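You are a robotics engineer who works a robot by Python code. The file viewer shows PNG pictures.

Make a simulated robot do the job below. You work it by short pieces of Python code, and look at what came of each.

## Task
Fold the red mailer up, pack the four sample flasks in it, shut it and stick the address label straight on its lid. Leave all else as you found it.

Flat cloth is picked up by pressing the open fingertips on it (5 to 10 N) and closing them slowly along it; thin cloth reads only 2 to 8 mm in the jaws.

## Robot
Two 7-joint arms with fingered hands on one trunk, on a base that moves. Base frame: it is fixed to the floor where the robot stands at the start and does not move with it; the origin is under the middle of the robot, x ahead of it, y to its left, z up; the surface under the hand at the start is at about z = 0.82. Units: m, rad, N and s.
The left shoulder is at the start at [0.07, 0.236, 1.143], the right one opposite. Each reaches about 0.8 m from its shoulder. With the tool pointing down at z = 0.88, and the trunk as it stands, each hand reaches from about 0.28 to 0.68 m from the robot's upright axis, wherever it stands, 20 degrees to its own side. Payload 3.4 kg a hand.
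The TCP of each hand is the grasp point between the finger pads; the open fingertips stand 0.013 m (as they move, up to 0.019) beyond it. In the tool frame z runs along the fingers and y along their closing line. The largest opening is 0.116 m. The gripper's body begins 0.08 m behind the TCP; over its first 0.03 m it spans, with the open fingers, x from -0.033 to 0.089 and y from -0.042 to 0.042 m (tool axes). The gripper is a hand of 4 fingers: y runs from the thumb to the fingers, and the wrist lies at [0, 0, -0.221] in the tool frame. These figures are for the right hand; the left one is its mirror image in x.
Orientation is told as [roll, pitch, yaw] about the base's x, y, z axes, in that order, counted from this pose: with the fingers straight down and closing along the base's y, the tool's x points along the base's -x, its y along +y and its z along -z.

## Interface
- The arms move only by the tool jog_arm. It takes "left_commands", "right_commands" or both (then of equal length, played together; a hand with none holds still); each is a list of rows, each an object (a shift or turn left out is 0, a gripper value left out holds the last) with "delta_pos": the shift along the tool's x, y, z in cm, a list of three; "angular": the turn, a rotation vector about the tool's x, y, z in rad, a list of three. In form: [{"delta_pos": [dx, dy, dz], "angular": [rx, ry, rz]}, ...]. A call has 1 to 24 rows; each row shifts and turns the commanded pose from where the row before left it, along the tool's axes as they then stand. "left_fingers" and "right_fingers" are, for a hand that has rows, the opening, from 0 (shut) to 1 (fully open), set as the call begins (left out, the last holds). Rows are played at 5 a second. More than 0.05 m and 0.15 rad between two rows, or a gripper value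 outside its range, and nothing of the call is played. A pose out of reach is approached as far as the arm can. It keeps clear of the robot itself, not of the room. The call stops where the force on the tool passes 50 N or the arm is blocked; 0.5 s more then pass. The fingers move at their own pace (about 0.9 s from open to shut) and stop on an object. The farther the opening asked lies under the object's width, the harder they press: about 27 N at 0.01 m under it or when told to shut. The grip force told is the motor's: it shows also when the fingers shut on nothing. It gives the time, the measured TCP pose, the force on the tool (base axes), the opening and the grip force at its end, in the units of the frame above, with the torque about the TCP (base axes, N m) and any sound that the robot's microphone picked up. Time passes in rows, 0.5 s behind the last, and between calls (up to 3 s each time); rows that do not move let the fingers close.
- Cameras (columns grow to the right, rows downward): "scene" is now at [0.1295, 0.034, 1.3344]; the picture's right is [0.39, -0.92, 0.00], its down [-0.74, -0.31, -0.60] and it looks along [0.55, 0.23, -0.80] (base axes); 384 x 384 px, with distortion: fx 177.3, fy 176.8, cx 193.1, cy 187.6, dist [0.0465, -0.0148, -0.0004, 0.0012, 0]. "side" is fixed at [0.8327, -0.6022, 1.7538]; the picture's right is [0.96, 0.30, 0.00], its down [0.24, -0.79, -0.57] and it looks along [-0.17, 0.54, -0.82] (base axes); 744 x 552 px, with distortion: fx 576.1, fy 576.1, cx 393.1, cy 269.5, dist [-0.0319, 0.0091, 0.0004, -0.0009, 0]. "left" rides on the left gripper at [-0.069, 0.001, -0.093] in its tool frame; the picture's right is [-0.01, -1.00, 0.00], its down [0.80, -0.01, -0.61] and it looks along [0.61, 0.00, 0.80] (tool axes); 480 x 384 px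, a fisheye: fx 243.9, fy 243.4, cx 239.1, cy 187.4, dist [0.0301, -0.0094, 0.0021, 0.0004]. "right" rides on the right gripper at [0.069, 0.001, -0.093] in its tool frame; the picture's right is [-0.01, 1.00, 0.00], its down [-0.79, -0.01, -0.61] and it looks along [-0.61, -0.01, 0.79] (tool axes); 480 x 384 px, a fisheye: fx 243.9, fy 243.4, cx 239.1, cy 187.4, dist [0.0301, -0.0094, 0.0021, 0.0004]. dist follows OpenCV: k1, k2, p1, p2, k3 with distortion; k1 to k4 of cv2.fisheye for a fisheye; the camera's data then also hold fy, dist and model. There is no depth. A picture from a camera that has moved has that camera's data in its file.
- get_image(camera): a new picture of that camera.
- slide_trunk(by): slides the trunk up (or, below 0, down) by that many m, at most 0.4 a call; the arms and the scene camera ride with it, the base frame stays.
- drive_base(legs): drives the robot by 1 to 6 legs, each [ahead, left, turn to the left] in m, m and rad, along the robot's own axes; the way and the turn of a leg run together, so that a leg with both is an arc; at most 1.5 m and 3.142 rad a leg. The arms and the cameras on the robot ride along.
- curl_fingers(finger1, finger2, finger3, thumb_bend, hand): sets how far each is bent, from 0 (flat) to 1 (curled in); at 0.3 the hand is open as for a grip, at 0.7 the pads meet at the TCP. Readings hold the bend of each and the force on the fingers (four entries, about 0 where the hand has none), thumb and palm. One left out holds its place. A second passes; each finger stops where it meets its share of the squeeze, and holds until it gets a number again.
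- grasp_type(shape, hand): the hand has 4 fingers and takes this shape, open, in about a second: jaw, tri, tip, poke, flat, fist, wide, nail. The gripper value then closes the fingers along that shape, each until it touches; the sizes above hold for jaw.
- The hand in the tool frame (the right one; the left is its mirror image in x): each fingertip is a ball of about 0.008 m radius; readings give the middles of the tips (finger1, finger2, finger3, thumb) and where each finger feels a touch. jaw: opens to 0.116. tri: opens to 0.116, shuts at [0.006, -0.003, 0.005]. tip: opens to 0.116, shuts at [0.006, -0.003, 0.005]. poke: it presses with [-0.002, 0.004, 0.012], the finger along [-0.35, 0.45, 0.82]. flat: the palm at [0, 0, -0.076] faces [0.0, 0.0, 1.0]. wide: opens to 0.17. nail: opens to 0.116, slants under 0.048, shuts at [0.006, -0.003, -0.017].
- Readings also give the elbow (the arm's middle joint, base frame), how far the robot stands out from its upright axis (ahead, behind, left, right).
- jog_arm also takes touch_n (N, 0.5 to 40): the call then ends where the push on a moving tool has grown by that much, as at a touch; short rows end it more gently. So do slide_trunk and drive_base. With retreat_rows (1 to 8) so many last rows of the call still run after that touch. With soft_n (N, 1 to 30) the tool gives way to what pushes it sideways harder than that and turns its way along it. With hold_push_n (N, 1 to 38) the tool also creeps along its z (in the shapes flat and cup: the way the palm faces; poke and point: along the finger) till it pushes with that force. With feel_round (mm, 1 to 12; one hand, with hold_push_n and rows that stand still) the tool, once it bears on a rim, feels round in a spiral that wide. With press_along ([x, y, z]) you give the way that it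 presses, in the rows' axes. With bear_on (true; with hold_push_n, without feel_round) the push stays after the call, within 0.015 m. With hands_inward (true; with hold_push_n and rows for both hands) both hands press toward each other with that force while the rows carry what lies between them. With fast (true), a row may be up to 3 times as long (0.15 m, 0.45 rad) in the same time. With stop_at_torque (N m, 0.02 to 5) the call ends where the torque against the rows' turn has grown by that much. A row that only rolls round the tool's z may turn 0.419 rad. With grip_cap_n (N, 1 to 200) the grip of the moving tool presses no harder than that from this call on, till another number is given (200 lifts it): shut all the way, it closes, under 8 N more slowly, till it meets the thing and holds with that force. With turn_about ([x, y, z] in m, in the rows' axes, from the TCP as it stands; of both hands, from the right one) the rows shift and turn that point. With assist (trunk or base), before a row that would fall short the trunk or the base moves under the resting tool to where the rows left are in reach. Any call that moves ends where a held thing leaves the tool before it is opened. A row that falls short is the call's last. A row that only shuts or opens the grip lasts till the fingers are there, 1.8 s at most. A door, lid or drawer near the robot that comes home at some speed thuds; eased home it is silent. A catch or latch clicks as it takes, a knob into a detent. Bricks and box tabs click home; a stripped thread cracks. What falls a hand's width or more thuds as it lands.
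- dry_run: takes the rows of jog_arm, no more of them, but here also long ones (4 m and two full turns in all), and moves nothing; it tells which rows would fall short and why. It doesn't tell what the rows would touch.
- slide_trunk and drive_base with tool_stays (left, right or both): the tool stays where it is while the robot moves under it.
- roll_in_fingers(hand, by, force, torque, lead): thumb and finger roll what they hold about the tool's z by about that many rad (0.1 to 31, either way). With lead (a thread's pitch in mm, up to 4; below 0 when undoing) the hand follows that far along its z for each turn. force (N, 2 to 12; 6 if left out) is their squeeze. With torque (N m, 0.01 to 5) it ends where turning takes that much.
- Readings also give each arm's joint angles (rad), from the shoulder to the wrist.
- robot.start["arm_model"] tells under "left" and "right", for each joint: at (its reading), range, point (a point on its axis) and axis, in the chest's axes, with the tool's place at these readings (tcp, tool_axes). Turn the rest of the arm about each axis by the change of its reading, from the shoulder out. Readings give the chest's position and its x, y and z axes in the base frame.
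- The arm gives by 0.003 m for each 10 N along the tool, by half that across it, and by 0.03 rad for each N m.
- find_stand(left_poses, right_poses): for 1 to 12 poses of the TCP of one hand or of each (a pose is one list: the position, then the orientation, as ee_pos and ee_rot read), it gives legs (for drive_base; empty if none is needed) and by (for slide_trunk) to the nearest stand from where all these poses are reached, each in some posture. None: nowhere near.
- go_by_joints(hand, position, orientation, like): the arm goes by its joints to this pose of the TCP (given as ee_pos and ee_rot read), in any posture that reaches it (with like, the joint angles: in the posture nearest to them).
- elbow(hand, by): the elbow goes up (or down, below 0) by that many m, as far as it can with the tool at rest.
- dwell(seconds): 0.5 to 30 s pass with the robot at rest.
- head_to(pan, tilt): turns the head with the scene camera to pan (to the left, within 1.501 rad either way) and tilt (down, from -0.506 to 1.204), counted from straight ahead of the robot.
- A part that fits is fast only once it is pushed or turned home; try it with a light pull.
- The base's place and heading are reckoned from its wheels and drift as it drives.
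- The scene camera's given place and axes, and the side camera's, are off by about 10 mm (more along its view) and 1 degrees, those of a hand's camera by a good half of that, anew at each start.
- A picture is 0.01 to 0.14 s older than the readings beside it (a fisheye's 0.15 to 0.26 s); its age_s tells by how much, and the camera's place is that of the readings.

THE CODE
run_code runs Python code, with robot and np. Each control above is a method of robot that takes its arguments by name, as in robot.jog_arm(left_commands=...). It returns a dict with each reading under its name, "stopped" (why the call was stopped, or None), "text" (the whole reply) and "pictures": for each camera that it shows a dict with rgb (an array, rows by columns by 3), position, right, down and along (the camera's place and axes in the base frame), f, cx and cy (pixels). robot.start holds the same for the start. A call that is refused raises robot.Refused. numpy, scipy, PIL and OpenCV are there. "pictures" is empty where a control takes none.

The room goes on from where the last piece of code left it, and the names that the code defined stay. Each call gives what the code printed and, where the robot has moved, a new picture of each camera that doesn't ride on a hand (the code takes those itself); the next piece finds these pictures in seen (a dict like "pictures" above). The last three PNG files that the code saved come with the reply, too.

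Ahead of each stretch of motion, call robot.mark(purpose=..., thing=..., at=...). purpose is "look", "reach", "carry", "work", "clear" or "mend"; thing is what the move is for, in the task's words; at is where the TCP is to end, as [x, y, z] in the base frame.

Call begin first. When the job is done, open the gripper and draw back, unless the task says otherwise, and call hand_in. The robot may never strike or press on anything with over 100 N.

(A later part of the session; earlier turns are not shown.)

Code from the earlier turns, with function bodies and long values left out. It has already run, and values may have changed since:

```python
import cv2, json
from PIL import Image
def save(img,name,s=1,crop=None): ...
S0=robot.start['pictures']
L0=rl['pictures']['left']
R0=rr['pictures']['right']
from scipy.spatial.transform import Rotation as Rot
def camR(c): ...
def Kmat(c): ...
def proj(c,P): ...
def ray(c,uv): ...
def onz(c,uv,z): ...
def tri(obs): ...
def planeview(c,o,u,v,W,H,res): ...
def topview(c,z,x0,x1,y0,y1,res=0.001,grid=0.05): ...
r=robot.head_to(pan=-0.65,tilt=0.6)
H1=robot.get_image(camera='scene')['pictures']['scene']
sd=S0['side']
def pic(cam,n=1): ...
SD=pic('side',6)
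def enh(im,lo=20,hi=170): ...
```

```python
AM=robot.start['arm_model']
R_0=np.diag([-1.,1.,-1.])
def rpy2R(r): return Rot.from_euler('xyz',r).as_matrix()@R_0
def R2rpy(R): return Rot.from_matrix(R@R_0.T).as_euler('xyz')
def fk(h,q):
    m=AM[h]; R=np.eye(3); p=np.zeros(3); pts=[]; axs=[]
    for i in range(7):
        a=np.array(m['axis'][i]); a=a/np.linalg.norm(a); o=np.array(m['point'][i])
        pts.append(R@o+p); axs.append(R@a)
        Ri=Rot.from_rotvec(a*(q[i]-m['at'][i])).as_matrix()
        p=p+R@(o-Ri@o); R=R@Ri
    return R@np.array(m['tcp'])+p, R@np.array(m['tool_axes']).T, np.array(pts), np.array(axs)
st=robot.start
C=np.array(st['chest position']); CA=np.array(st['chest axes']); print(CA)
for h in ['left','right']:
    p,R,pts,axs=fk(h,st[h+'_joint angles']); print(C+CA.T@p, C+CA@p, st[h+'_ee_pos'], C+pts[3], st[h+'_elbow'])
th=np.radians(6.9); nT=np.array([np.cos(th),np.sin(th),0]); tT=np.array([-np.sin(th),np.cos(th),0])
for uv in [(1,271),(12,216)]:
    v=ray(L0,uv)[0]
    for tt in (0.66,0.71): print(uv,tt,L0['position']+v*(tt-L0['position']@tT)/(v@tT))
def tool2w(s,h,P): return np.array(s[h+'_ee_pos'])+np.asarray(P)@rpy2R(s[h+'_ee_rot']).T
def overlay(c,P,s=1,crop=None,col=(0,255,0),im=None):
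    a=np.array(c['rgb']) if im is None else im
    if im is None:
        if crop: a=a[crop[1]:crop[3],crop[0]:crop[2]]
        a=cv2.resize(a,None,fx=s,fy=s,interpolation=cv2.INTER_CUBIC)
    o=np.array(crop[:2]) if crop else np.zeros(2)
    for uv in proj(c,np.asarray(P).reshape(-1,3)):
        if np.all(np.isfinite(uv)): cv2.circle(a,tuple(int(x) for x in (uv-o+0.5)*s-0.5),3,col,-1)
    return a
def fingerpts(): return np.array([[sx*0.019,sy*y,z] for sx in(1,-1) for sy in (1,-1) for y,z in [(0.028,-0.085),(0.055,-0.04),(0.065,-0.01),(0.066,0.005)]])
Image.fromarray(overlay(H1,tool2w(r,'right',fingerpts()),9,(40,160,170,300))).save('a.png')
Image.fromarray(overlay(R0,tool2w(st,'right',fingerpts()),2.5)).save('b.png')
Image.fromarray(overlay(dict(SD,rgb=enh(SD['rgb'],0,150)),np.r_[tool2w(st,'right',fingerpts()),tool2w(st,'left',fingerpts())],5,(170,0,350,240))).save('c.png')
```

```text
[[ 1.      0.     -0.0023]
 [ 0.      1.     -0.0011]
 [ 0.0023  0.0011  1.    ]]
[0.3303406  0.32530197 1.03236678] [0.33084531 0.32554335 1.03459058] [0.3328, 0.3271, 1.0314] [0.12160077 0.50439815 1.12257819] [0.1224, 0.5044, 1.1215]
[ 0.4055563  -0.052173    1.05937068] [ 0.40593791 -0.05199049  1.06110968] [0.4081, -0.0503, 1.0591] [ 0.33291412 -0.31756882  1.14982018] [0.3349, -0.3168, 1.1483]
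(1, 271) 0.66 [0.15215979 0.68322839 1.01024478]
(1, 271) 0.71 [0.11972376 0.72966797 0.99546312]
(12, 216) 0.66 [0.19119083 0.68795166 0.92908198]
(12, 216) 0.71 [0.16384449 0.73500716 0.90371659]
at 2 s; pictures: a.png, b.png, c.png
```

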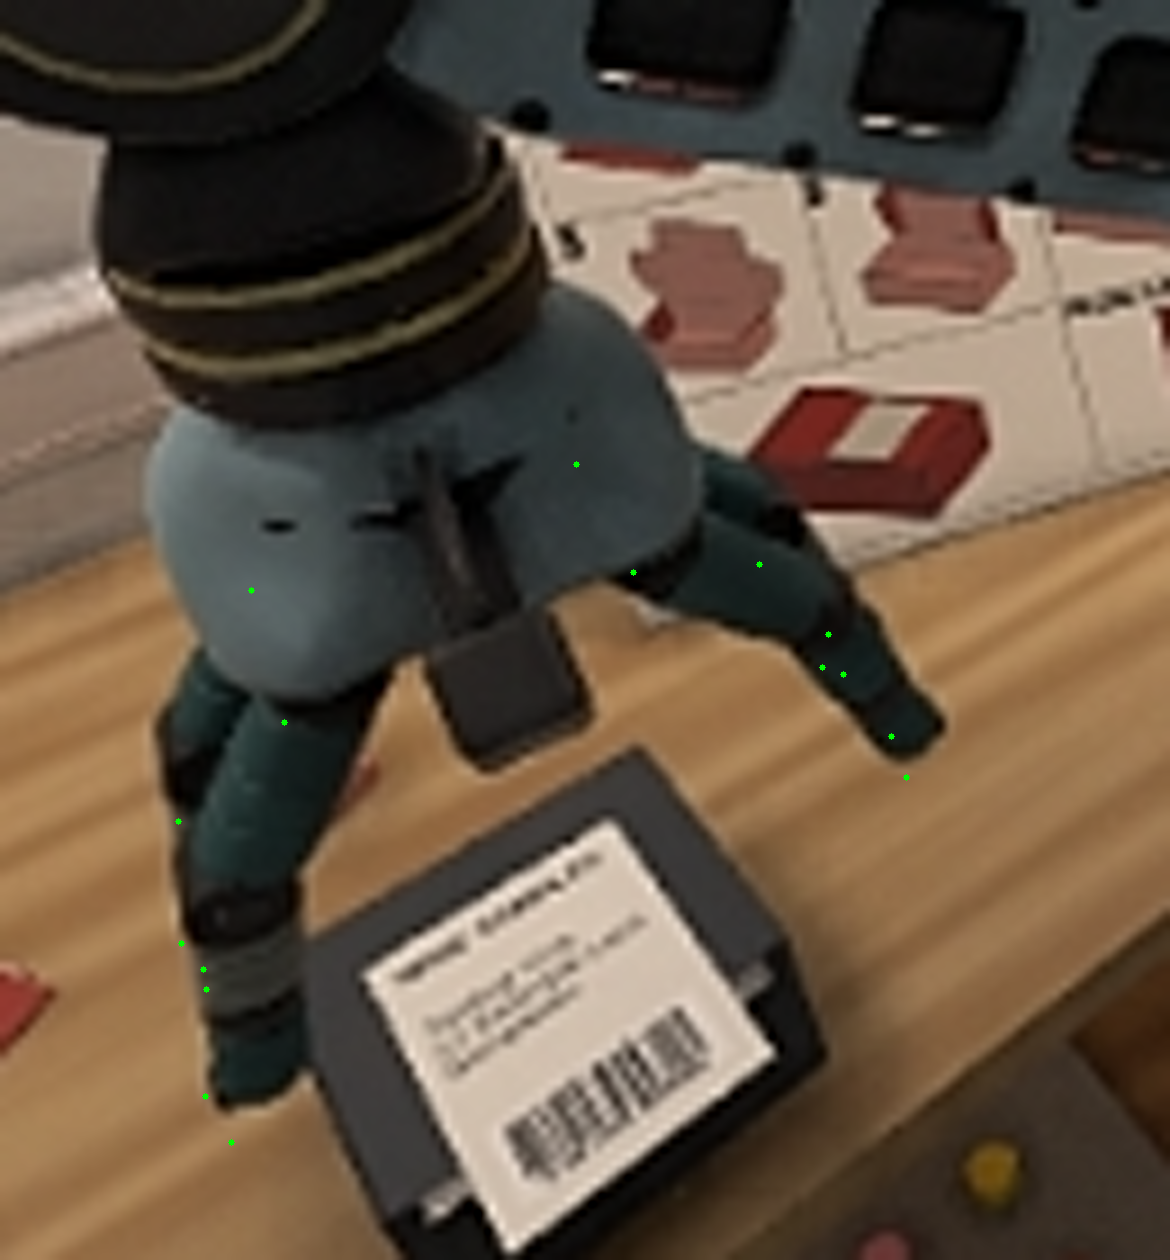

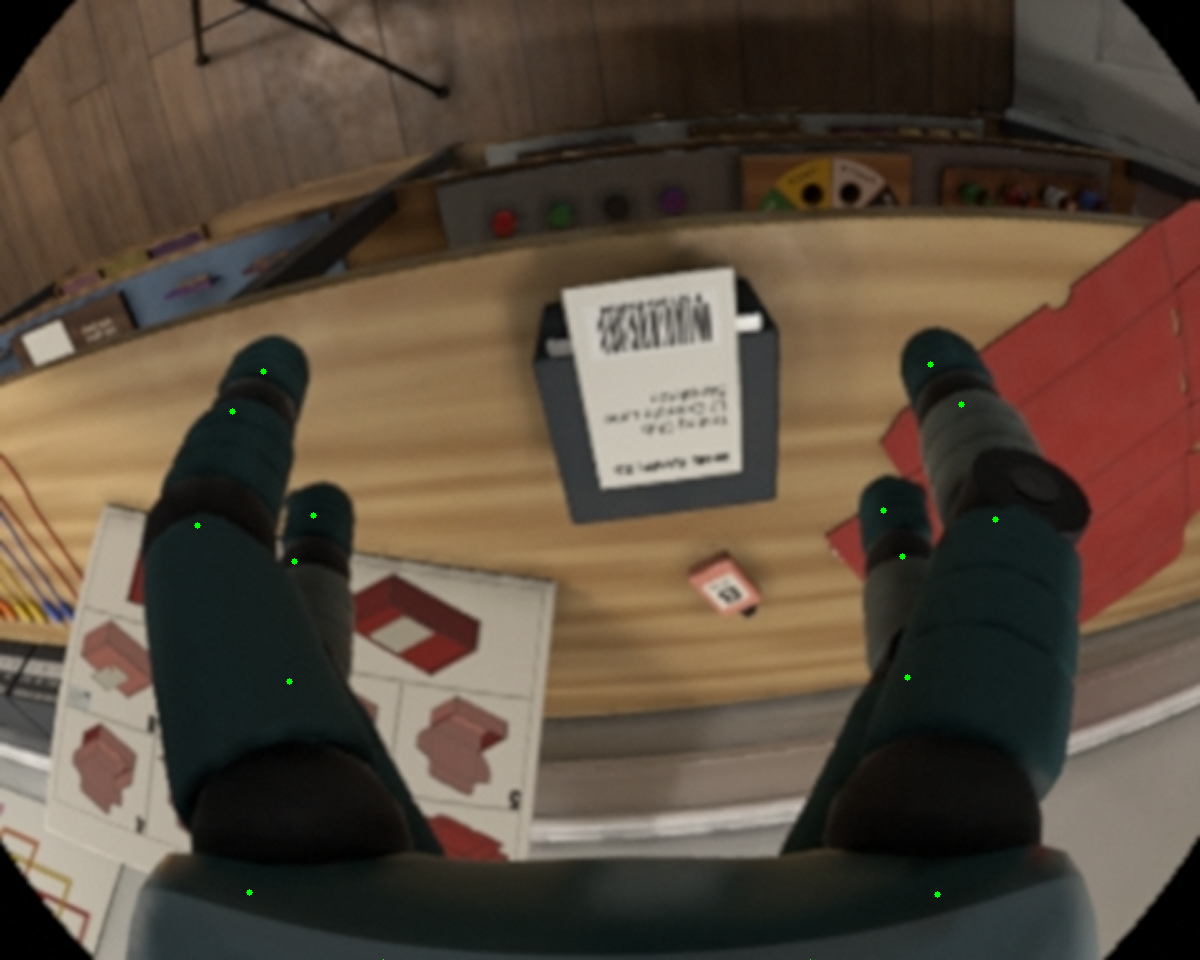

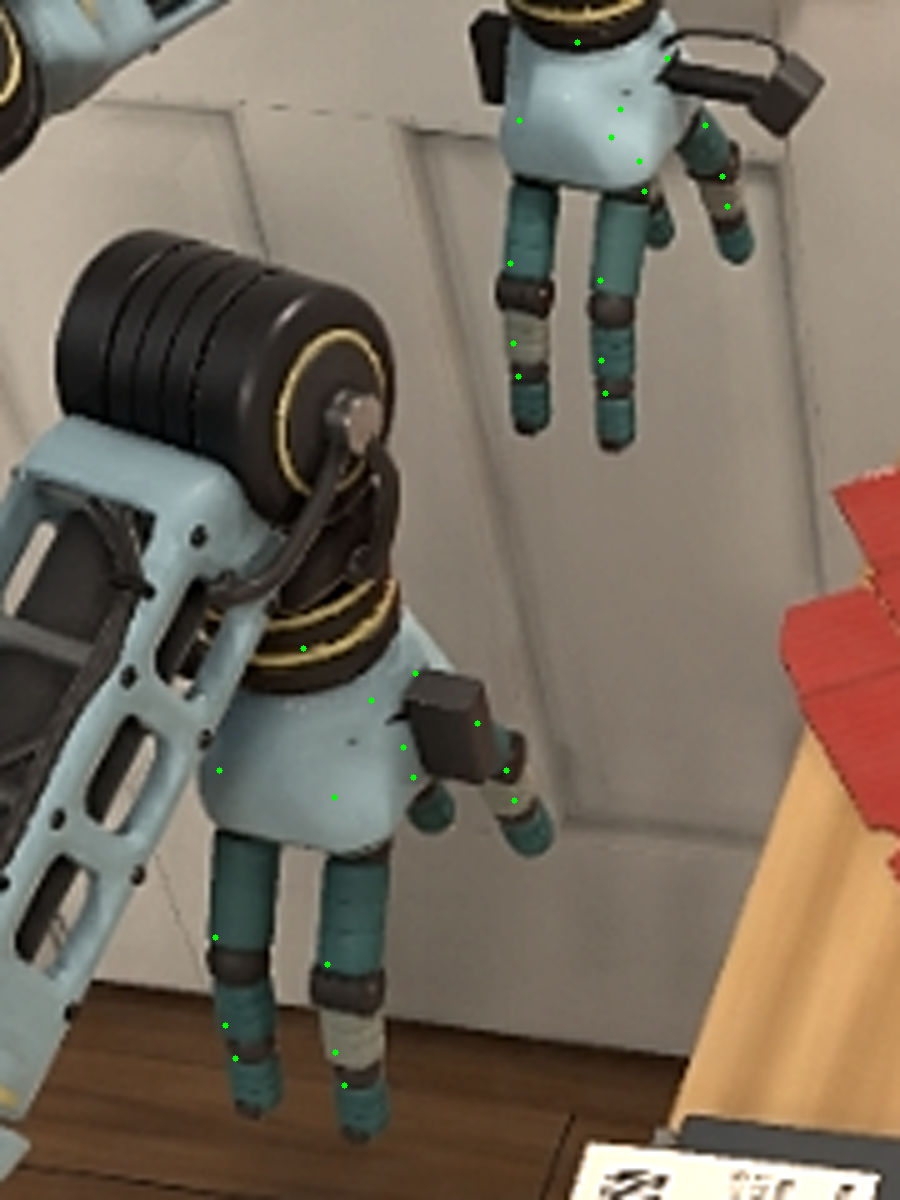

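```python
from scipy.optimize import least_squares
def px(X,Y,s,x0=0,y0=0): return np.array([(X+0.5)/s-0.5+x0,(Y+0.5)/s-0.5+y0])
CORR={k:np.zeros(6) for k in ['side','scene','left','right']}
def fix(c,name,d=None):
    d=CORR[name] if d is None else d
    R=camR(c); R2=R@Rot.from_rotvec(d[3:]).as_matrix(); o=dict(c)
    o['position']=c['position']+R@d[:3]; o['right'],o['down'],o['along']=R2[:,0],R2[:,1],R2[:,2]; return o
V={'sd':(SD,'side'),'s0':(S0['scene'],'scene'),'h1':(H1,'scene'),'l0':(L0,'left'),'r0':(R0,'right')}
OBS=[]
def add(v,s,x0,y0,sig=0.7,**k):
    for n,(X,Y) in k.items(): OBS.append((v,n,px(X,Y,s,x0,y0),sig))
add('sd',9,260,200,lFL=(250,257),lFR=(160,541),lBL=(775,316),lBR=(697,604),pFL=(425,208),pBL=(912,262),pBR=(810,705),pFR=(295,648),qFR=(342,837))
add('s0',10,210,130,lFL=(298,732),lFR=(575,792),lBR=(584,487),pBL=(283,380),pBR=(650,448),pFR=(645,712),qFL=(207,748),qFR=(568,828))
add('h1',9,40,200,lBL=(362,615),lBR=(610,458),lFR=(778,697),lFL=(508,895),pBR=(637,385),pFR=(788,575),pFL=(385,862),qFL=(463,975),qFR=(830,700))
add('r0',2.5,0,0,lFR=(563,290),lFL=(733,268),lBL=(742,471),lBR=(601,489),pBR=(574,523),pBL=(776,498),bRF=(826,536),cBL=(556,580),cBR=(108,505))
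add('sd',6,320,75,bLF=(100,135),bLB=(362,61),bRF=(603,959),bRB=(908,850),bDR=(1195,543))
add('sd',4,270,260,cBL=(566,262),cBR=(64,1118))
add('s0',3,0,0,bLF=(301,560),bLB=(301,492),bRF=(669,474),bRB=(640,421),bDR=(550,365),cBL=(837,494))
add('l0',7,0,0,bLB=(441,200),bLF=(850,572))
add('h1',3,0,0,bRF=(137,810),bRB=(47,788))
KN={}
for h in ['left','right']:
    for i,p in enumerate(tool2w(st,h,st[h+'_fingertips'])): KN[h[0]+str(i)]=p
add('sd',5,170,0,l2=(530,412),l3=(616,428),l0=(735,243),r3=(256,1090),r2=(361,1115),r1=(528,833),r0=(431,810))
add('r0',2.5,0,0,1.2,r3=(272,373),r0=(939,364),r2=(320,514),r1=(892,508))
add('l0',2.5,0,0,1.2,l0=(303,360),l3=(942,367),l1=(350,495),l2=(893,499))
add('h1',9,40,160,1.0,r0=(256,1062),r3=(908,722))
add('s0',3,0,0,1.0,r3=(953,583),l3=(427,489),l2=(400,520))
def runBA():
    names=sorted({o[1] for o in OBS if o[1] not in KN})
    P0=[tri([(V[v][0],uv) for v,n,uv,s in OBS if n==nm])[0] for nm in names]
    cams=list(CORR)
    def res(x,show=False):
        D={k:x[6*i:6*i+6] for i,k in enumerate(cams)}; zt=x[24]; P=dict(zip(names,x[25:].reshape(-1,3))); P.update(KN)
        FV={k:fix(c,nm,D[nm]) for k,(c,nm) in V.items()}; out=[]
        for v,n,uv,s in OBS:
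            e=(proj(FV[v],P[n])-uv); out+=list(e/s)
            if show and np.abs(e).max()>1.2: print(v,n,e.round(1))
        for k in cams:
            f=1 if k in('side','scene') else 0.6
            out+=list(D[k][:3]/(np.array([0.007,0.007,0.012])*f))+list(D[k][3:]/(0.012*f))
        for n in names:
            if n[0]=='b': out.append((P[n][2]-zt-0.001)/0.0005)
            if n[0]=='q': out.append((P[n][2]-zt)/0.002)
        out.append((zt-0.82)/0.005)
        return np.array(out)
    s=least_squares(res,np.r_[np.zeros(24),0.82,np.ravel(P0)],loss='soft_l1'); res(s.x,True)
    for i,k in enumerate(cams): CORR[k]=s.x[6*i:6*i+6]; print(k,CORR[k].round(4))
    print('zt',s.x[24]); return dict(zip(names,s.x[25:].reshape(-1,3))),s.x[24]
PT,ZT=runBA()
for k,v in PT.items(): print(k,v.round(4))
sd=fix(SD,'side')
Yb=(PT['bLF']+PT['bLB']-PT['bRF']-PT['bRB'])/2; Yb[2]=0; print(np.linalg.norm(Yb)); Yb/=np.linalg.norm(Yb); Xb=np.cross(Yb,[0,0,1])
Ob=(PT['bLF']+PT['bLB']+PT['bRF']+PT['bRB'])/4; print(Ob,np.degrees(np.arctan2(Xb[1],Xb[0])))
im=enh(planeview(sd,Ob+0.33*Xb+0.25*Yb,-Yb,-Xb,1250,1175,0.0004))
ov=im.copy()
for k in range(-24,34,2):
    i=int(round((0.33-k/100)/0.0004)); j=int(round((0.25-k/100)/0.0004))
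    cv2.line(ov,(0,i),(1250,i),(0,255,255),1); cv2.line(ov,(j,0),(j,1175),(0,255,255),1); cv2.putText(im,str(k),(2,i),0,0.4,(255,255,255)); cv2.putText(im,str(k),(j,12),0,0.4,(255,255,255))
Image.fromarray(cv2.addWeighted(im,0.87,ov,0.13,0)).save('a.png')
```

```text
r0 r3 [-0.1 -1.3]
r0 r2 [0.3 1.5]
l0 l3 [-0.6 -1.6]
l0 l1 [-1.3  1.6]
s0 r3 [-0.1  1.3]
side [-0.0011 -0.0017 -0.0098  0.0058 -0.0029  0.0062]
scene [ 0.0066  0.0073 -0.0116 -0.0045 -0.0064 -0.001 ]
left [-0.007   0.0018 -0.0084 -0.0049  0.0011  0.0019]
right [-0.0019 -0.0004  0.0001 -0.0025 -0.0004  0.0053]
zt 0.8195050911939178
bDR [0.8259 0.3836 0.8205]
bLB [0.4333 0.5692 0.8205]
bLF [0.3424 0.4896 0.8205]
bRB [0.7539 0.2008 0.8205]
bRF [0.6627 0.1242 0.8204]
cBL [ 0.7049 -0.0901  0.8213]
cBR [ 0.6256 -0.5012  0.8223]
lBL [0.5395 0.0248 0.8935]
lBR [ 0.5499 -0.0518  0.8948]
lFL [0.4254 0.0079 0.8933]
lFR [ 0.4365 -0.0678  0.8924]
pBL [0.5619 0.0488 0.8908]
pBR [ 0.5788 -0.0677  0.891 ]
pFL [0.4558 0.0325 0.8919]
pFR [ 0.4734 -0.0833  0.8908]
qFL [0.4575 0.0334 0.8195]
qFR [ 0.4729 -0.0834  0.8193]
0.4871671306086688
[0.54809282 0.34596758 0.8205022 ] 41.13337795697782
at 2 s; pictures: a.png
```

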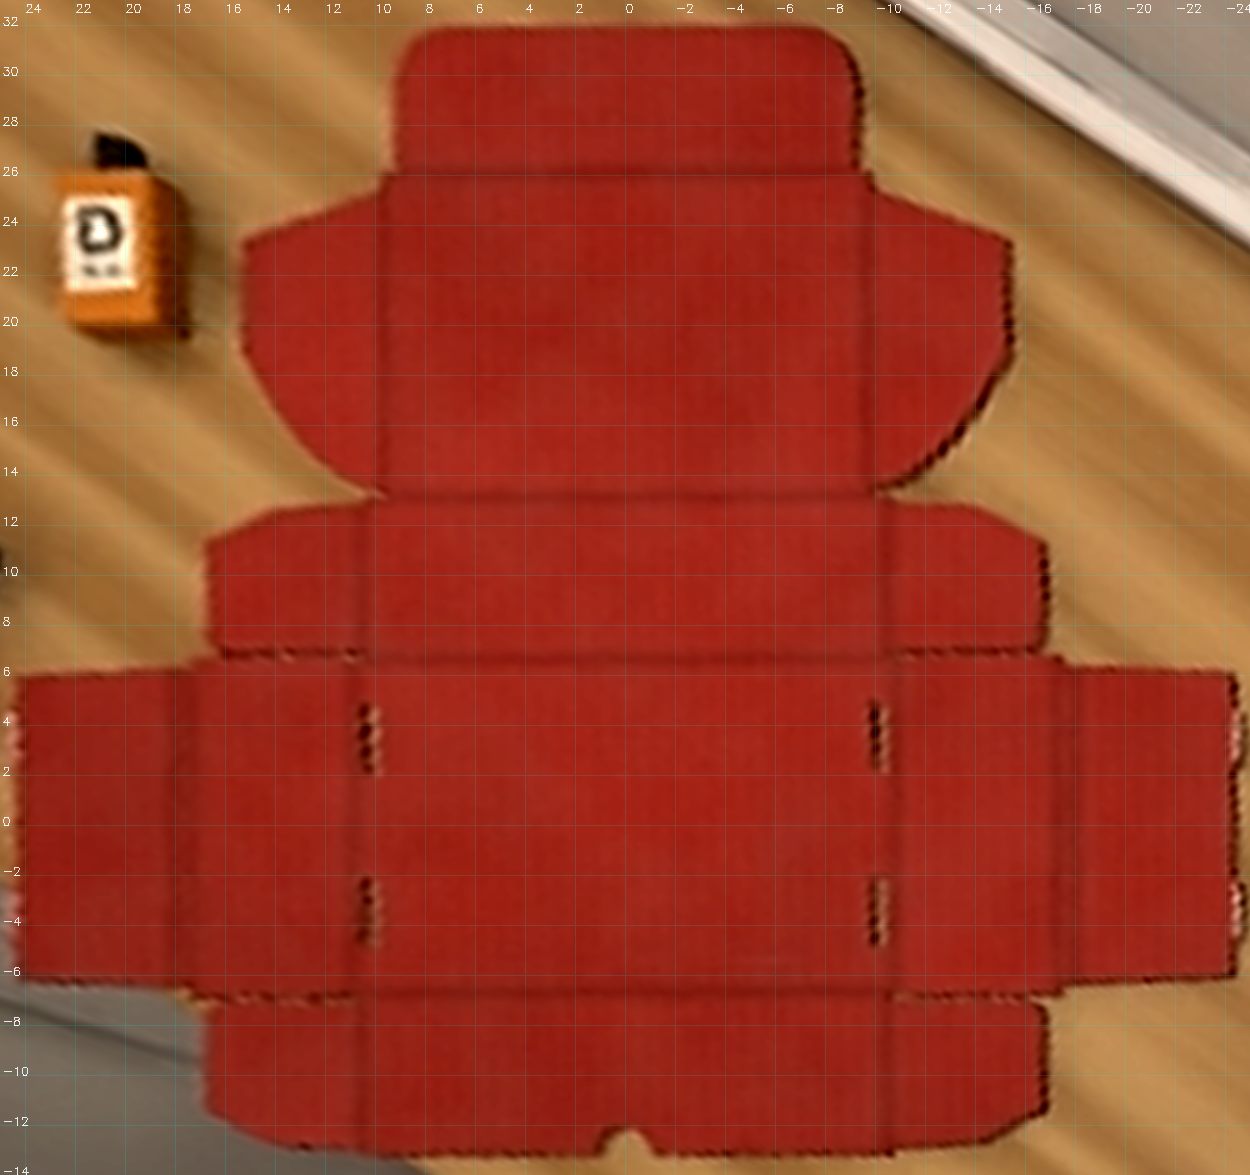

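```python
from scipy.spatial.transform import Slerp
sd=fix(SD,'side')
# table edge from the picture: sub-pixel search along the front edge
def edge_pts(c,z,ts,n0=0.436,w=0.03):
    out=[]
    for t in ts:
        ns=np.arange(n0-w,n0+w,0.0005); prof=0
        for dt in (-0.004,0,0.004):
            P=ns[:,None]*nT+(t+dt)*tT+[0,0,z]; uv=proj(c,P).astype(np.float32)
            prof=prof+cv2.remap(c['rgb'].astype(np.float32),uv[None,:,0],uv[None,:,1],cv2.INTER_LINEAR)[0]
        f=prof[:,0]-prof[:,2]; g=np.convolve(np.gradient(f),np.ones(7)/7,'same'); i=np.argmax(g); out.append(ns[i]*nT+t*tT)
    return np.array(out)
E=edge_pts(sd,ZT,[-0.55,-0.5,-0.3,-0.2,0.08,0.12,0.16,0.2,0.5,0.55,0.6,0.64])
k=np.polyfit(E[:,1],E[:,0],1); print(k,(E[:,0]-np.polyval(k,E[:,1])).round(4))
th=-np.arctan(k[0]); nT=np.array([np.cos(th),np.sin(th),0]); tT=np.array([-np.sin(th),np.cos(th),0]); NE=k[1]*np.cos(th)
print(np.degrees(th),NE)
def nt(p): p=np.asarray(p); return np.stack([p@nT,p@tT],-1).round(4)
print('door',nt(onz(sd,[[200,197],[305,211]],0.0)),'corners',nt(onz(sd,[[366,45],[545,64],[529,545]],ZT)))
print('blank',nt(Ob),'printer',nt([PT[k] for k in ['pFL','pBL','pBR','pFR','lFL','lFR']]))
FL={'A':onz(sd,[px(x,y,11,360,45) for x,y in [(112,247),(208,176),(392,268),(305,335)]],ZT+0.018),
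    'D':onz(sd,[px(x,y,11,360,45) for x,y in [(797,342),(1015,262),(1088,345),(872,420)]],ZT+0.018),
    'B':onz(sd,[px(x,y,4,300,40) for x,y in [(461,885),(570,858),(598,905),(486,937)]],ZT+0.018)}
for k,v in FL.items(): print(k,nt(v).tolist())
def unit(v): v=np.asarray(v,float); return v/np.linalg.norm(v)
def Rzy(z,y):
    z=unit(z); y=np.asarray(y,float); y=unit(y-z*(y@z)); return np.stack([np.cross(y,z),y,z],1)
def Rzx(z,x):
    z=unit(z); x=np.asarray(x,float); x=unit(x-z*(x@z)); return np.stack([x,np.cross(z,x),z],1)
def RX(d): return Rot.from_euler('x',d,degrees=True).as_matrix()
def RY(d): return Rot.from_euler('y',d,degrees=True).as_matrix()
def RZ(d): return Rot.from_euler('z',d,degrees=True).as_matrix()
def rows_from(p0,R0,poses):
    rows=[]
    for p,R in poses:
        rows.append({'delta_pos':[float(v) for v in R0.T@(p-p0)*100],'angular':[float(v) for v in Rot.from_matrix(R0.T@R).as_rotvec()]}); p0,R0=p,R
    return rows
ST=r
def cur(h): return np.array(ST[h+'_ee_pos']),rpy2R(ST[h+'_ee_rot'])
d=robot.dry_run(left_commands=rows_from(*cur('left'),[(np.array([0.42,0.15,0.95]),RZ(100)@R_0),(np.array([0.45,0.15,0.9]),RZ(214)@R_0)]))
print(d)
```

```text
[-0.11963516  0.42834361] [-0.0001  0.0004 -0.0004 -0.      0.0001  0.     -0.     -0.0001  0.0005
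 -0.0001 -0.0001 -0.0002]
6.822165449223423 0.4253107733052497
door [[-0.3199  0.7312]
 [ 0.1276  0.7311]] corners [[ 0.4263  0.6792]
 [ 0.916   0.6775]
 [ 0.9241 -0.5159]]
blank [0.5853 0.2784] printer [[ 0.4564 -0.0218]
 [ 0.5637 -0.0182]
 [ 0.5667 -0.136 ]
 [ 0.4601 -0.139 ]
 [ 0.4234 -0.0426]
 [ 0.4253 -0.1191]]
A [[0.4619, 0.559], [0.4791, 0.5902], [0.5289, 0.5622], [0.5132, 0.5336]]
D [[0.6272, 0.5506], [0.6739, 0.5897], [0.6944, 0.5612], [0.6482, 0.5248]]
B [[0.6744, -0.0379], [0.7254, -0.0121], [0.7427, -0.0382], [0.6912, -0.0666]]
{'stopped': None, 'text': 'every row is in reach\nleft fingertips at the last pose, as now bent (base frame): [[0.47, 0.085, 0.896], [0.501, 0.106, 0.896], [0.427, 0.215, 0.896], [0.396, 0.194, 0.896]]', 'every row is in reach': '', 'left fingertips at the last pose, as now bent (base frame)': [[0.47, 0.085, 0.896], [0.501, 0.106, 0.896], [0.427, 0.215, 0.896], [0.396, 0.194, 0.896]], 'pictures': {}}
at 2 s; pictures: scene, side
```

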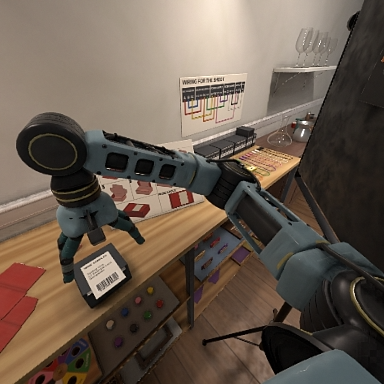

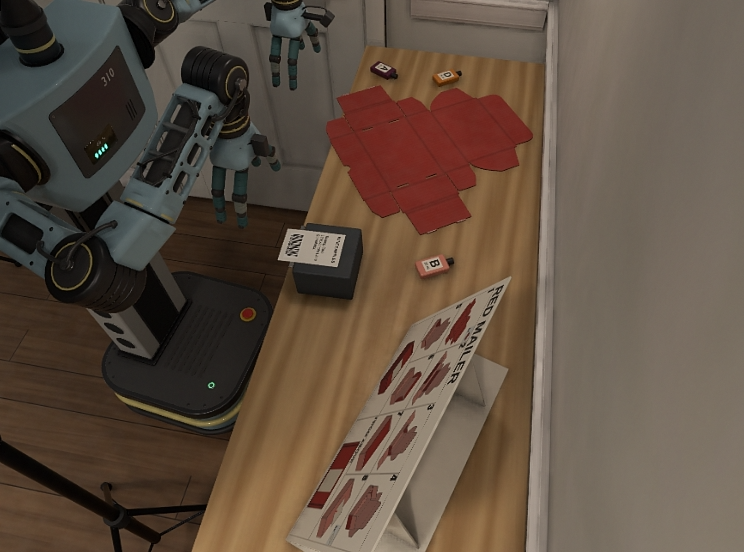

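```python
def ik(h,p,R,q0,it=60,elb=None,we=0.0):
    q=np.array(q0,float); lo,hi=np.array(AM[h]['range']).T
    for _ in range(it):
        pp,RR,pts,axs=fk(h,q)
        e=np.r_[p-pp,Rot.from_matrix(R@RR.T).as_rotvec()*0.3]
        J=np.r_[np.cross(axs,pp-pts).T,axs.T*0.3]
        Ji=J.T@np.linalg.inv(J@J.T+1e-4*np.eye(6)); dq=Ji@e
        if elb is not None:
            Je=np.cross(axs,pts[3]-pts).T; Je[:,3:]=0
            dq+=(np.eye(7)-Ji@J)@(Je.T@(elb-pts[3]))*we
        n=np.abs(dq).max(); dq*=min(1,0.3/max(n,1e-9)); q=np.clip(q+dq,lo,hi)
        if n<1e-4: break
    pp,RR,pts,_=fk(h,q)
    return q,np.linalg.norm(p-pp)+0.3*Rot.from_matrix(R@RR.T).magnitude(),pts
RT=RZ(np.degrees(th))   # table frame -> base frame
OW=(NE+0.038)*nT+0.256*tT+[0,0,ZT]
def dirv(az,pitch): a,p=np.radians([az,pitch]); return np.array([np.cos(p)*np.cos(a),np.cos(p)*np.sin(a),-np.sin(p)])
UP=np.array([0,0,1.]); EX=np.array([1.,0,0]); EY=np.array([0,1.,0])
def at(tip,R,off): return np.array(tip,float)-R@np.array(off,float),R
LOW=[0,-0.066,0.005]
KEY={'Ldrag':('left',np.array([0.09,0.0,0.015]),RZ(180+34)@R_0),
 'Lhold':('left',np.array([0.0,0.0,0.015]),RZ(180)@R_0),
 'Llean':('left',np.array([0.02,0.02,0.025]),RY(-25)@RZ(180)@R_0),
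 'Llift':('left',)+at([-0.06,0.17,-0.012],Rzy(dirv(-45,20),UP),LOW),
 'Lears':('left',np.array([0,0.12,0.03]),Rzy(dirv(-90,40),EX)),
 'Lpinch':('left',np.array([0,0.105,0.03]),RZ(180)@R_0),
 'Rscoop':('right',)+at([0.16,-0.09,0.012],Rzy(dirv(80,15),UP),LOW),
 'Rback':('right',np.array([0.05,-0.09,0.08]),Rzy(dirv(90,20),-EX)),
 'Rfront':('right',)+at([-0.115,-0.05,-0.012],Rzy(dirv(50,20),UP),LOW),
 'Rears':('right',np.array([0,-0.12,0.03]),Rzy(dirv(90,40),-EX)),
 'Rlift':('right',)+at([-0.06,-0.17,-0.012],Rzy(dirv(45,20),UP),LOW),
 'Rpinch':('right',np.array([0,-0.105,0.03]),R_0)}
def report(n,t,hd,dz,keys=KEY):
    Rb=RT@RZ(hd); Cb=n*nT+t*tT+[0,0,1.143+dz]; print('stand',n,t,hd,dz)
    for k,(h,p,R) in keys.items():
        pc=Rb.T@(OW+RT@p-Cb); Rc=Rb.T@RT@R; s=1 if h=='left' else -1; out=[]
        for elb in ([0.1,s*0.3,-0.4],[0.15,s*0.6,-0.15]):
            best=None
            for j5 in (-1.3,0,1.3):
              for j7 in (-1.5,1.5):
                for j6 in (1.3,-1.3):
                    q,e,pts=ik(h,pc,Rc,[0.7,0.6,-0.5,1.5,j5,j6,j7],elb=np.array(elb),we=3,it=30)
                    if j6*(1 if h=='left' else -1)>0 and (best is None or e<best[1]): best=(q,e,pts)
              if best[1]<0.002: break
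            q,e,pts=best; el=Cb+Rb@pts[3]; out.append('e%.3f elb t%.2f z%.2f q%s'%(e,el@tT,el[2],q.round(1).tolist()))
        print(' ',k,'wrist',pts[5].round(2),'d%.2f'%np.linalg.norm(pts[5]-pts[1]),' | '.join(out))
report(0.05,0.13,0,0.04)
```

```text
stand 0.05 0.13 0 0.04
  Ldrag wrist [ 0.5   0.13 -0.13] d0.47 e0.000 elb t0.37 z0.97 q[0.6, 0.1, -0.4, 1.5, -2.8, 2.0, 2.6] | e0.008 elb t0.47 z1.06 q[1.0, 0.5, -1.2, 1.5, -2.1, 1.6, 3.0]
  Lhold wrist [ 0.41  0.13 -0.13] d0.38 e0.028 elb t0.41 z0.94 q[0.3, 0.2, -0.5, 1.9, -2.7, 2.0, 2.2] | e0.000 elb t0.52 z1.05 q[0.9, 0.7, -1.2, 1.9, -2.1, 1.6, 2.7]
  Llean wrist [ 0.34  0.15 -0.14] d0.32 e0.000 elb t0.40 z0.91 q[0.0, 0.2, -0.4, 2.2, -0.0, -1.7, -1.2] | e0.000 elb t0.55 z1.04 q[0.7, 0.8, -1.2, 2.2, -2.6, 1.5, 2.8]
  Llift wrist [ 0.22  0.43 -0.24] d0.34 e0.000 elb t0.35 z0.92 q[-0.3, -0.1, 0.8, 2.1, -1.8, 1.6, 1.8] | e0.000 elb t0.64 z1.21 q[0.1, 1.7, -1.1, 2.1, 0.9, 0.6, 0.1]
  Lears wrist [ 0.41  0.42 -0.19] d0.43 e0.024 elb t0.46 z0.93 q[0.1, 0.3, 0.3, 1.6, -1.9, 2.0, -3.0] | e0.023 elb t0.62 z1.11 q[0.6, 1.3, -1.0, 1.6, -0.9, 1.1, 3.0]
  Lpinch wrist [ 0.41  0.23 -0.11] d0.36 e0.003 elb t0.53 z1.28 q[-1.0, 2.4, 0.5, 2.0, 1.7, -0.8, -0.6] | e0.000 elb t0.58 z1.07 q[0.7, 1.0, -1.0, 2.0, -2.0, 1.6, 2.4]
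  Rscoop wrist [ 0.54 -0.16 -0.23] d0.53 e0.000 elb t-0.14 z0.99 q[0.7, 0.2, -0.6, 1.0, -1.4, 1.0, 1.7] | e0.000 elb t-0.19 z1.04 q[1.0, 0.4, -1.3, 1.0, -0.6, 0.7, 1.5]
  Rback wrist [ 0.46 -0.17 -0.21] d0.45 e0.000 elb t-0.13 z0.93 q[0.3, 0.1, -0.3, 1.6, 1.4, -1.4, -2.8] | e0.000 elb t-0.24 z1.02 q[0.7, 0.6, -1.1, 1.6, 2.1, -0.8, -2.9]
  Rfront wrist [ 0.18 -0.07 -0.24] d0.31 e0.000 elb t-0.22 z0.93 q[-0.1, 0.5, -1.1, 2.2, -0.4, -0.6, 0.7] | e0.000 elb t-0.24 z0.97 q[0.4, 0.6, -1.6, 2.2, -0.6, -0.8, 1.2]
  Rears wrist [ 0.41 -0.16 -0.19] d0.40 e0.000 elb t-0.14 z0.92 q[0.2, 0.1, -0.3, 1.8, 1.0, -1.5, -2.6] | e0.000 elb t-0.27 z1.02 q[0.7, 0.7, -1.1, 1.8, 1.5, -0.9, -2.4]
  Rlift wrist [ 0.22 -0.18 -0.24] d0.29 e0.000 elb t-0.30 z0.98 q[-0.2, 0.8, -0.8, 2.3, -0.2, -0.4, 0.6] | e0.000 elb t-0.33 z1.03 q[0.3, 1.0, -1.3, 2.3, -0.6, -0.5, 1.3]
  Rpinch wrist [ 0.41  0.02 -0.11] d0.45 e0.014 elb t-0.06 z0.96 q[0.5, -0.1, -0.7, 1.6, 0.3, -2.0, -0.7] | e0.000 elb t-0.13 z1.04 q[1.0, 0.2, -1.3, 1.6, 1.0, -1.7, -0.3]
at 2 s; pictures: none, as the robot has not moved
```

```python
def virt(n,t,hd,dz):
    Rb=RT@RZ(hd); Cb=n*nT+t*tT+[0,0,dz]
    return lambda p,R:(Rb.T@(OW+RT@np.array(p,float)-Cb),Rb.T@RT@R)
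def dr(L=None,R=None,short=True):
    a={}
    if L: a['left_commands']=rows_from(*cur('left'),L)
    if R: a['right_commands']=rows_from(*cur('right'),R)
    t=robot.dry_run(**a)['text']
    return '\n'.join(l for l in t.split('\n') if 'fingertips' not in l) if short else t
Ldrag=([0.122,0.022,0.015],RZ(90+34)@R_0); Lhold=([0,0,0.015],RZ(90)@R_0); Llean=([0.02,0.02,0.02],RY(-28)@RZ(90)@R_0); Lh2=([0.012,0.05,0.015],RZ(90)@R_0)
for dz in (0.0,0.08):
  for n in (0.02,0.06):
    f=virt(n,0.13,0,dz)
    for sg in (1,-1):
        lo=[0,-0.066*sg,0.005]
        Rr=[([0.1,-0.25,0.2],Rzy(dirv(80,40),UP*sg)),at([0.16,-0.09,0.012],Rzy(dirv(80,15),UP*sg),lo),([0.05,-0.09,0.08],Rzy(dirv(90,20),-EX*sg)),([-0.05,-0.22,0.12],Rzy(dirv(70,20),UP*sg)),at([-0.115,-0.05,-0.012],Rzy(dirv(55,20),UP*sg),lo),at([-0.055,-0.05,0.05],Rzy(dirv(55,20),UP*sg),lo),at([-0.06,-0.17,-0.012],Rzy(dirv(45,20),UP*sg),lo)]
        Ll=[Ldrag,Lhold,Llean,Lh2,Lh2,Lh2,Lh2]
        print(dz,n,sg,dr([f(*x) for x in Ll],[f(*x) for x in Rr]))
```

```text
0.0 0.02 1 every row is in reach
0.0 0.02 -1 right hand would fall short: row 1, 2, 3, 4 (row 1: joint 7 at its end (1 is at the shoulder); short by 0.033 m and 0.611 rad; another posture of the arm reaches the last pose; with assist the robot looks for a place from which the rows are in reach)
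0.0 0.06 1 every row is in reach
0.0 0.06 -1 right hand would fall short: row 1, 2, 3, 4 (row 1: joint 7 at its end (1 is at the shoulder); short by 0.026 m and 0.576 rad; another posture of the arm reaches the last pose; with assist the robot looks for a place from which the rows are in reach)
0.08 0.02 1 every row is in reach
0.08 0.02 -1 right hand would fall short: row 1, 2, 3 (row 1: joint 7 at its end (1 is at the shoulder); short by 0.042 m and 0.628 rad; another posture of the arm reaches the last pose; with assist the robot looks for a place from which the rows are in reach)
0.08 0.06 1 every row is in reach
0.08 0.06 -1 right hand would fall short: row 1, 2, 3 (row 1: joint 7 at its end (1 is at the shoulder); short by 0.035 m and 0.611 rad; another posture of the arm reaches the last pose; with assist the robot looks for a place from which the rows are in reach)
at 2 s; pictures: scene, side
```

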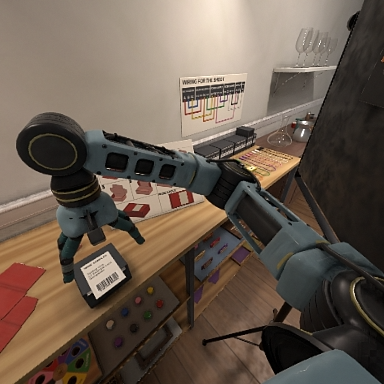

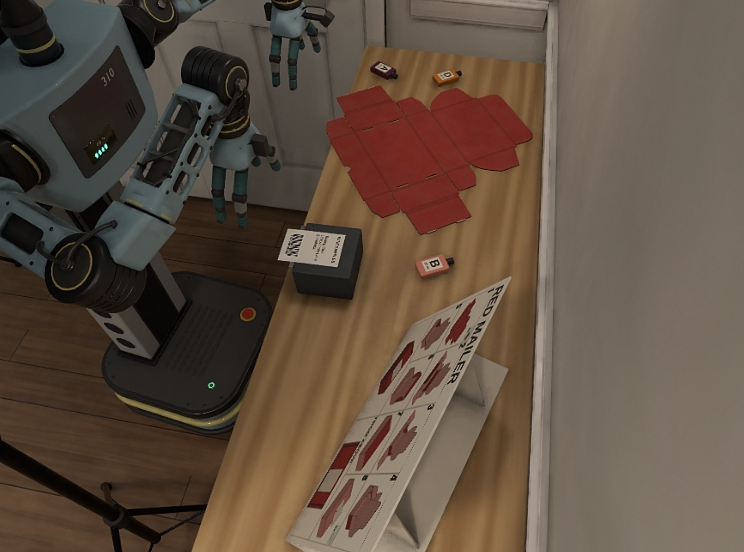

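```python
from scipy.interpolate import CubicSpline, PchipInterpolator
from scipy.spatial.transform import RotationSpline
CMD={h:cur(h) for h in ('left','right')}
LOG=[]
def show(r,full=False):
    if r.get('stopped'): print('STOPPED:',r['stopped'])
    skip=('chest','trunk travel','robot x','stands out','head pan','left_shape','right_shape')
    if full: print(r['text']); return
    for l in r['text'].split('\n'):
        if not any(l.startswith(s) for s in skip) and not any(s in l for s in ('fingertips','moment','bend')): print(l)
def upd(r,sync=True):
    global ST
    ST=r; LOG.append(r)
    if sync:
        for h in CMD: CMD[h]=cur(h)
    return r
def plen(W,vp,vr):
    return np.array([max(np.linalg.norm(b[0]-a[0])/vp,Rot.from_matrix(a[1].T@b[1]).magnitude()/vr,1e-3) for a,b in zip(W[:-1],W[1:])])
def sample(W,n,vp=0.04,vr=0.13,ease=0.5,d=None):
    d=plen(W,vp,vr) if d is None else np.array(d,float); s=np.r_[0,np.cumsum(d)]/d.sum()
    u=np.arange(1,n+1)/n; u=(1-ease)*u+ease*(u*u*(3-2*u))
    P=PchipInterpolator(s,np.array([w[0] for w in W]))(u)
    Rs=Slerp(s,Rot.from_matrix([w[1] for w in W]))(np.clip(u,0,1)).as_matrix()
    return list(zip(P,Rs))
def okrows(rows): return all(np.linalg.norm(x['delta_pos'])<4.95 and np.linalg.norm(x['angular'])<0.149 for x in rows)
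def plan(L=None,R=None,n=None,vp=0.04,vr=0.13,ease=0.5,d=None):
    W={h:[CMD[h]]+[(np.array(p,float),np.array(Q)) for p,Q in w] for h,w in (('left',L),('right',R)) if w}
    n=n or max(2,int(np.ceil(max(plen(w,vp,vr).sum() for w in W.values()))))
    while True:
        P={h:sample(w,n,vp,vr,ease,d) for h,w in W.items()}
        if all(okrows(rows_from(*CMD[h],P[h])) for h in P): return P
        n+=1
def play(P,lf=None,rf=None,hold=0,quiet=False,**kw):
    n=len(next(iter(P.values()))); k=int(np.ceil((n+hold)/24)); cuts=np.linspace(0,n,k+1).round().astype(int)
    for i in range(k):
        a=dict(kw)
        for h in P:
            a[h+'_commands']=rows_from(*CMD[h],P[h][cuts[i]:cuts[i+1]])+([{'delta_pos':[0,0,0]}]*hold if i==k-1 else [])
        if lf is not None and i==0: a['left_fingers']=float(lf)
        if rf is not None and i==0: a['right_fingers']=float(rf)
        r=upd(robot.jog_arm(**a),False)
        for h in P: CMD[h]=cur(h) if (r['stopped'] or 'hold_push_n' in kw or 'soft_n' in kw) else P[h][cuts[i+1]-1]
        if r['stopped']: break
    if not quiet:
        show(r)
        for h in P: print(h,'off plan mm',((cur(h)[0]-P[h][-1][0])*1000).round(1),'deg %.1f'%np.degrees(Rot.from_matrix(cur(h)[1].T@P[h][-1][1]).magnitude()))
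    return r
def check(P):
    a={}
    for h in P:
        n=len(P[h]); idx=np.unique(np.linspace(0,n-1,min(n,24)).round().astype(int))
        a[h+'_commands']=rows_from(*CMD[h],[P[h][i] for i in idx])
    t=robot.dry_run(**a)['text']; t='\n'.join(l for l in t.split('\n') if 'fingertips' not in l); print(n,'rows:',t); return t.startswith('every row')
f=virt(0.05,0.13,0,0)
Rbl=RZ(41.13-np.degrees(th)); pb=RT.T@(Ob-OW); pb[2]=0
Lr=f(pb+Rbl@[-0.006,0,0]+[0,0,0.12],Rbl@RZ(90)@R_0)
Rr=f([0.10,-0.27,0.20],Rzy(dirv(80,35),UP))
P=plan([Lr],[Rr]); print(Lr[0],Rr[0])
if check(P):
    robot.mark(purpose='reach',thing='red mailer blank',at=list(Lr[0]))
    r=play(P,lf=0.74); print(r['stands out'],r['chest position'],r['left_fingertips'],r['left_bend'])
```

```text
[0.53035282 0.14502927 0.93950509] [ 0.51331077 -0.144       1.01950509]
19 rows: every row is in reach
t: 6.8
left_ee_pos: [0.5278, 0.1456, 0.9396]
left_ee_rot: [0.003, 0.001, 2.164]
left_wrist_force: [-0.3, 0.1, -0.1]
left_finger_gap: 0.0848
left_grasp_force: 0.1
left_finger forces: [0.1, 0.1, 0.1, 0.0, 0.0, 0.0]
left_joint angles: [1.368, 0.553, -1.227, 1.482, -1.766, 1.785, 1.471]
left_elbow: [0.3132, 0.3551, 1.1022]
right_ee_pos: [0.5121, -0.1455, 1.0193]
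right_ee_rot: [0.966, -0.001, -0.177]
right_wrist_force: [-0.4, -0.3, 0.6]
right_finger_gap: 0.1158
right_grasp_force: 0.0
right_finger forces: [0.1, 0.0, 0.1, 0.0, 0.1, 0.0]
right_joint angles: [0.977, 1.023, -0.806, 1.744, 2.021, -1.18, -0.871]
right_elbow: [0.2144, -0.4563, 1.0696]
left joints allow a turn about the tool's z of: [4.363, -1.571]
right joints allow a turn about the tool's z of: [4.014, -2.094]
left off plan mm [-2.6  0.6  0.1] deg 0.4
right off plan mm [-1.2 -1.5 -0.2] deg 0.4
[0.602, 0.263, 0.43, 0.534] [0.0036, -0.0011, 1.1447] [[-0.0195, 0.0511, 0.004], [0.0186, 0.0504, 0.0037], [0.019, -0.0511, 0.0039], [-0.0192, -0.0508, 0.0049]] [0.4, 0.4, 0.4, 0.41]
at 7 s; pictures: scene, side
```

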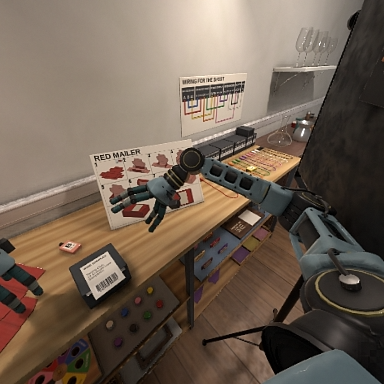

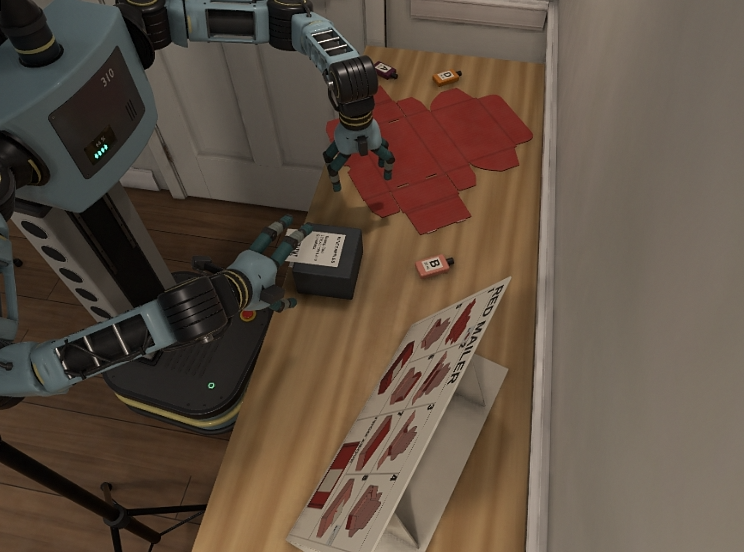

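```python
H2=pic('scene',4); SD2=pic('side',2); L2=pic('left',2); R2=pic('right',2)
ST2=ST
save(H2['rgb'],'a.png',10,(200,120,310,210))
save(enh(H2['rgb'],0,160),'b.png',3)
save(L2['rgb'],'c.png',2.5)
sd=fix(SD,'side'); l0=fix(L0,'left')
print('hub',tri([(sd,(120,517)),(l0,px(1125,320,2.5))]))
print('foot',onz(sd,[[108,487],[190,480]],0.0), onz(l0,[px(943,120,2.5),px(1098,232,2.5)],0.0))
```

```text
hub (array([ 0.15870748, -0.52330368,  0.4080246 ]), [3.4, 3.4])
foot [[-0.120259   -0.43393577  0.        ]
 [ 0.10543294 -0.34231474  0.        ]] [[ 0.37283077 -0.32676247  0.        ]
 [ 0.21793683 -0.80977741  0.        ]]
at 7 s; pictures: a.png, b.png, c.png
```

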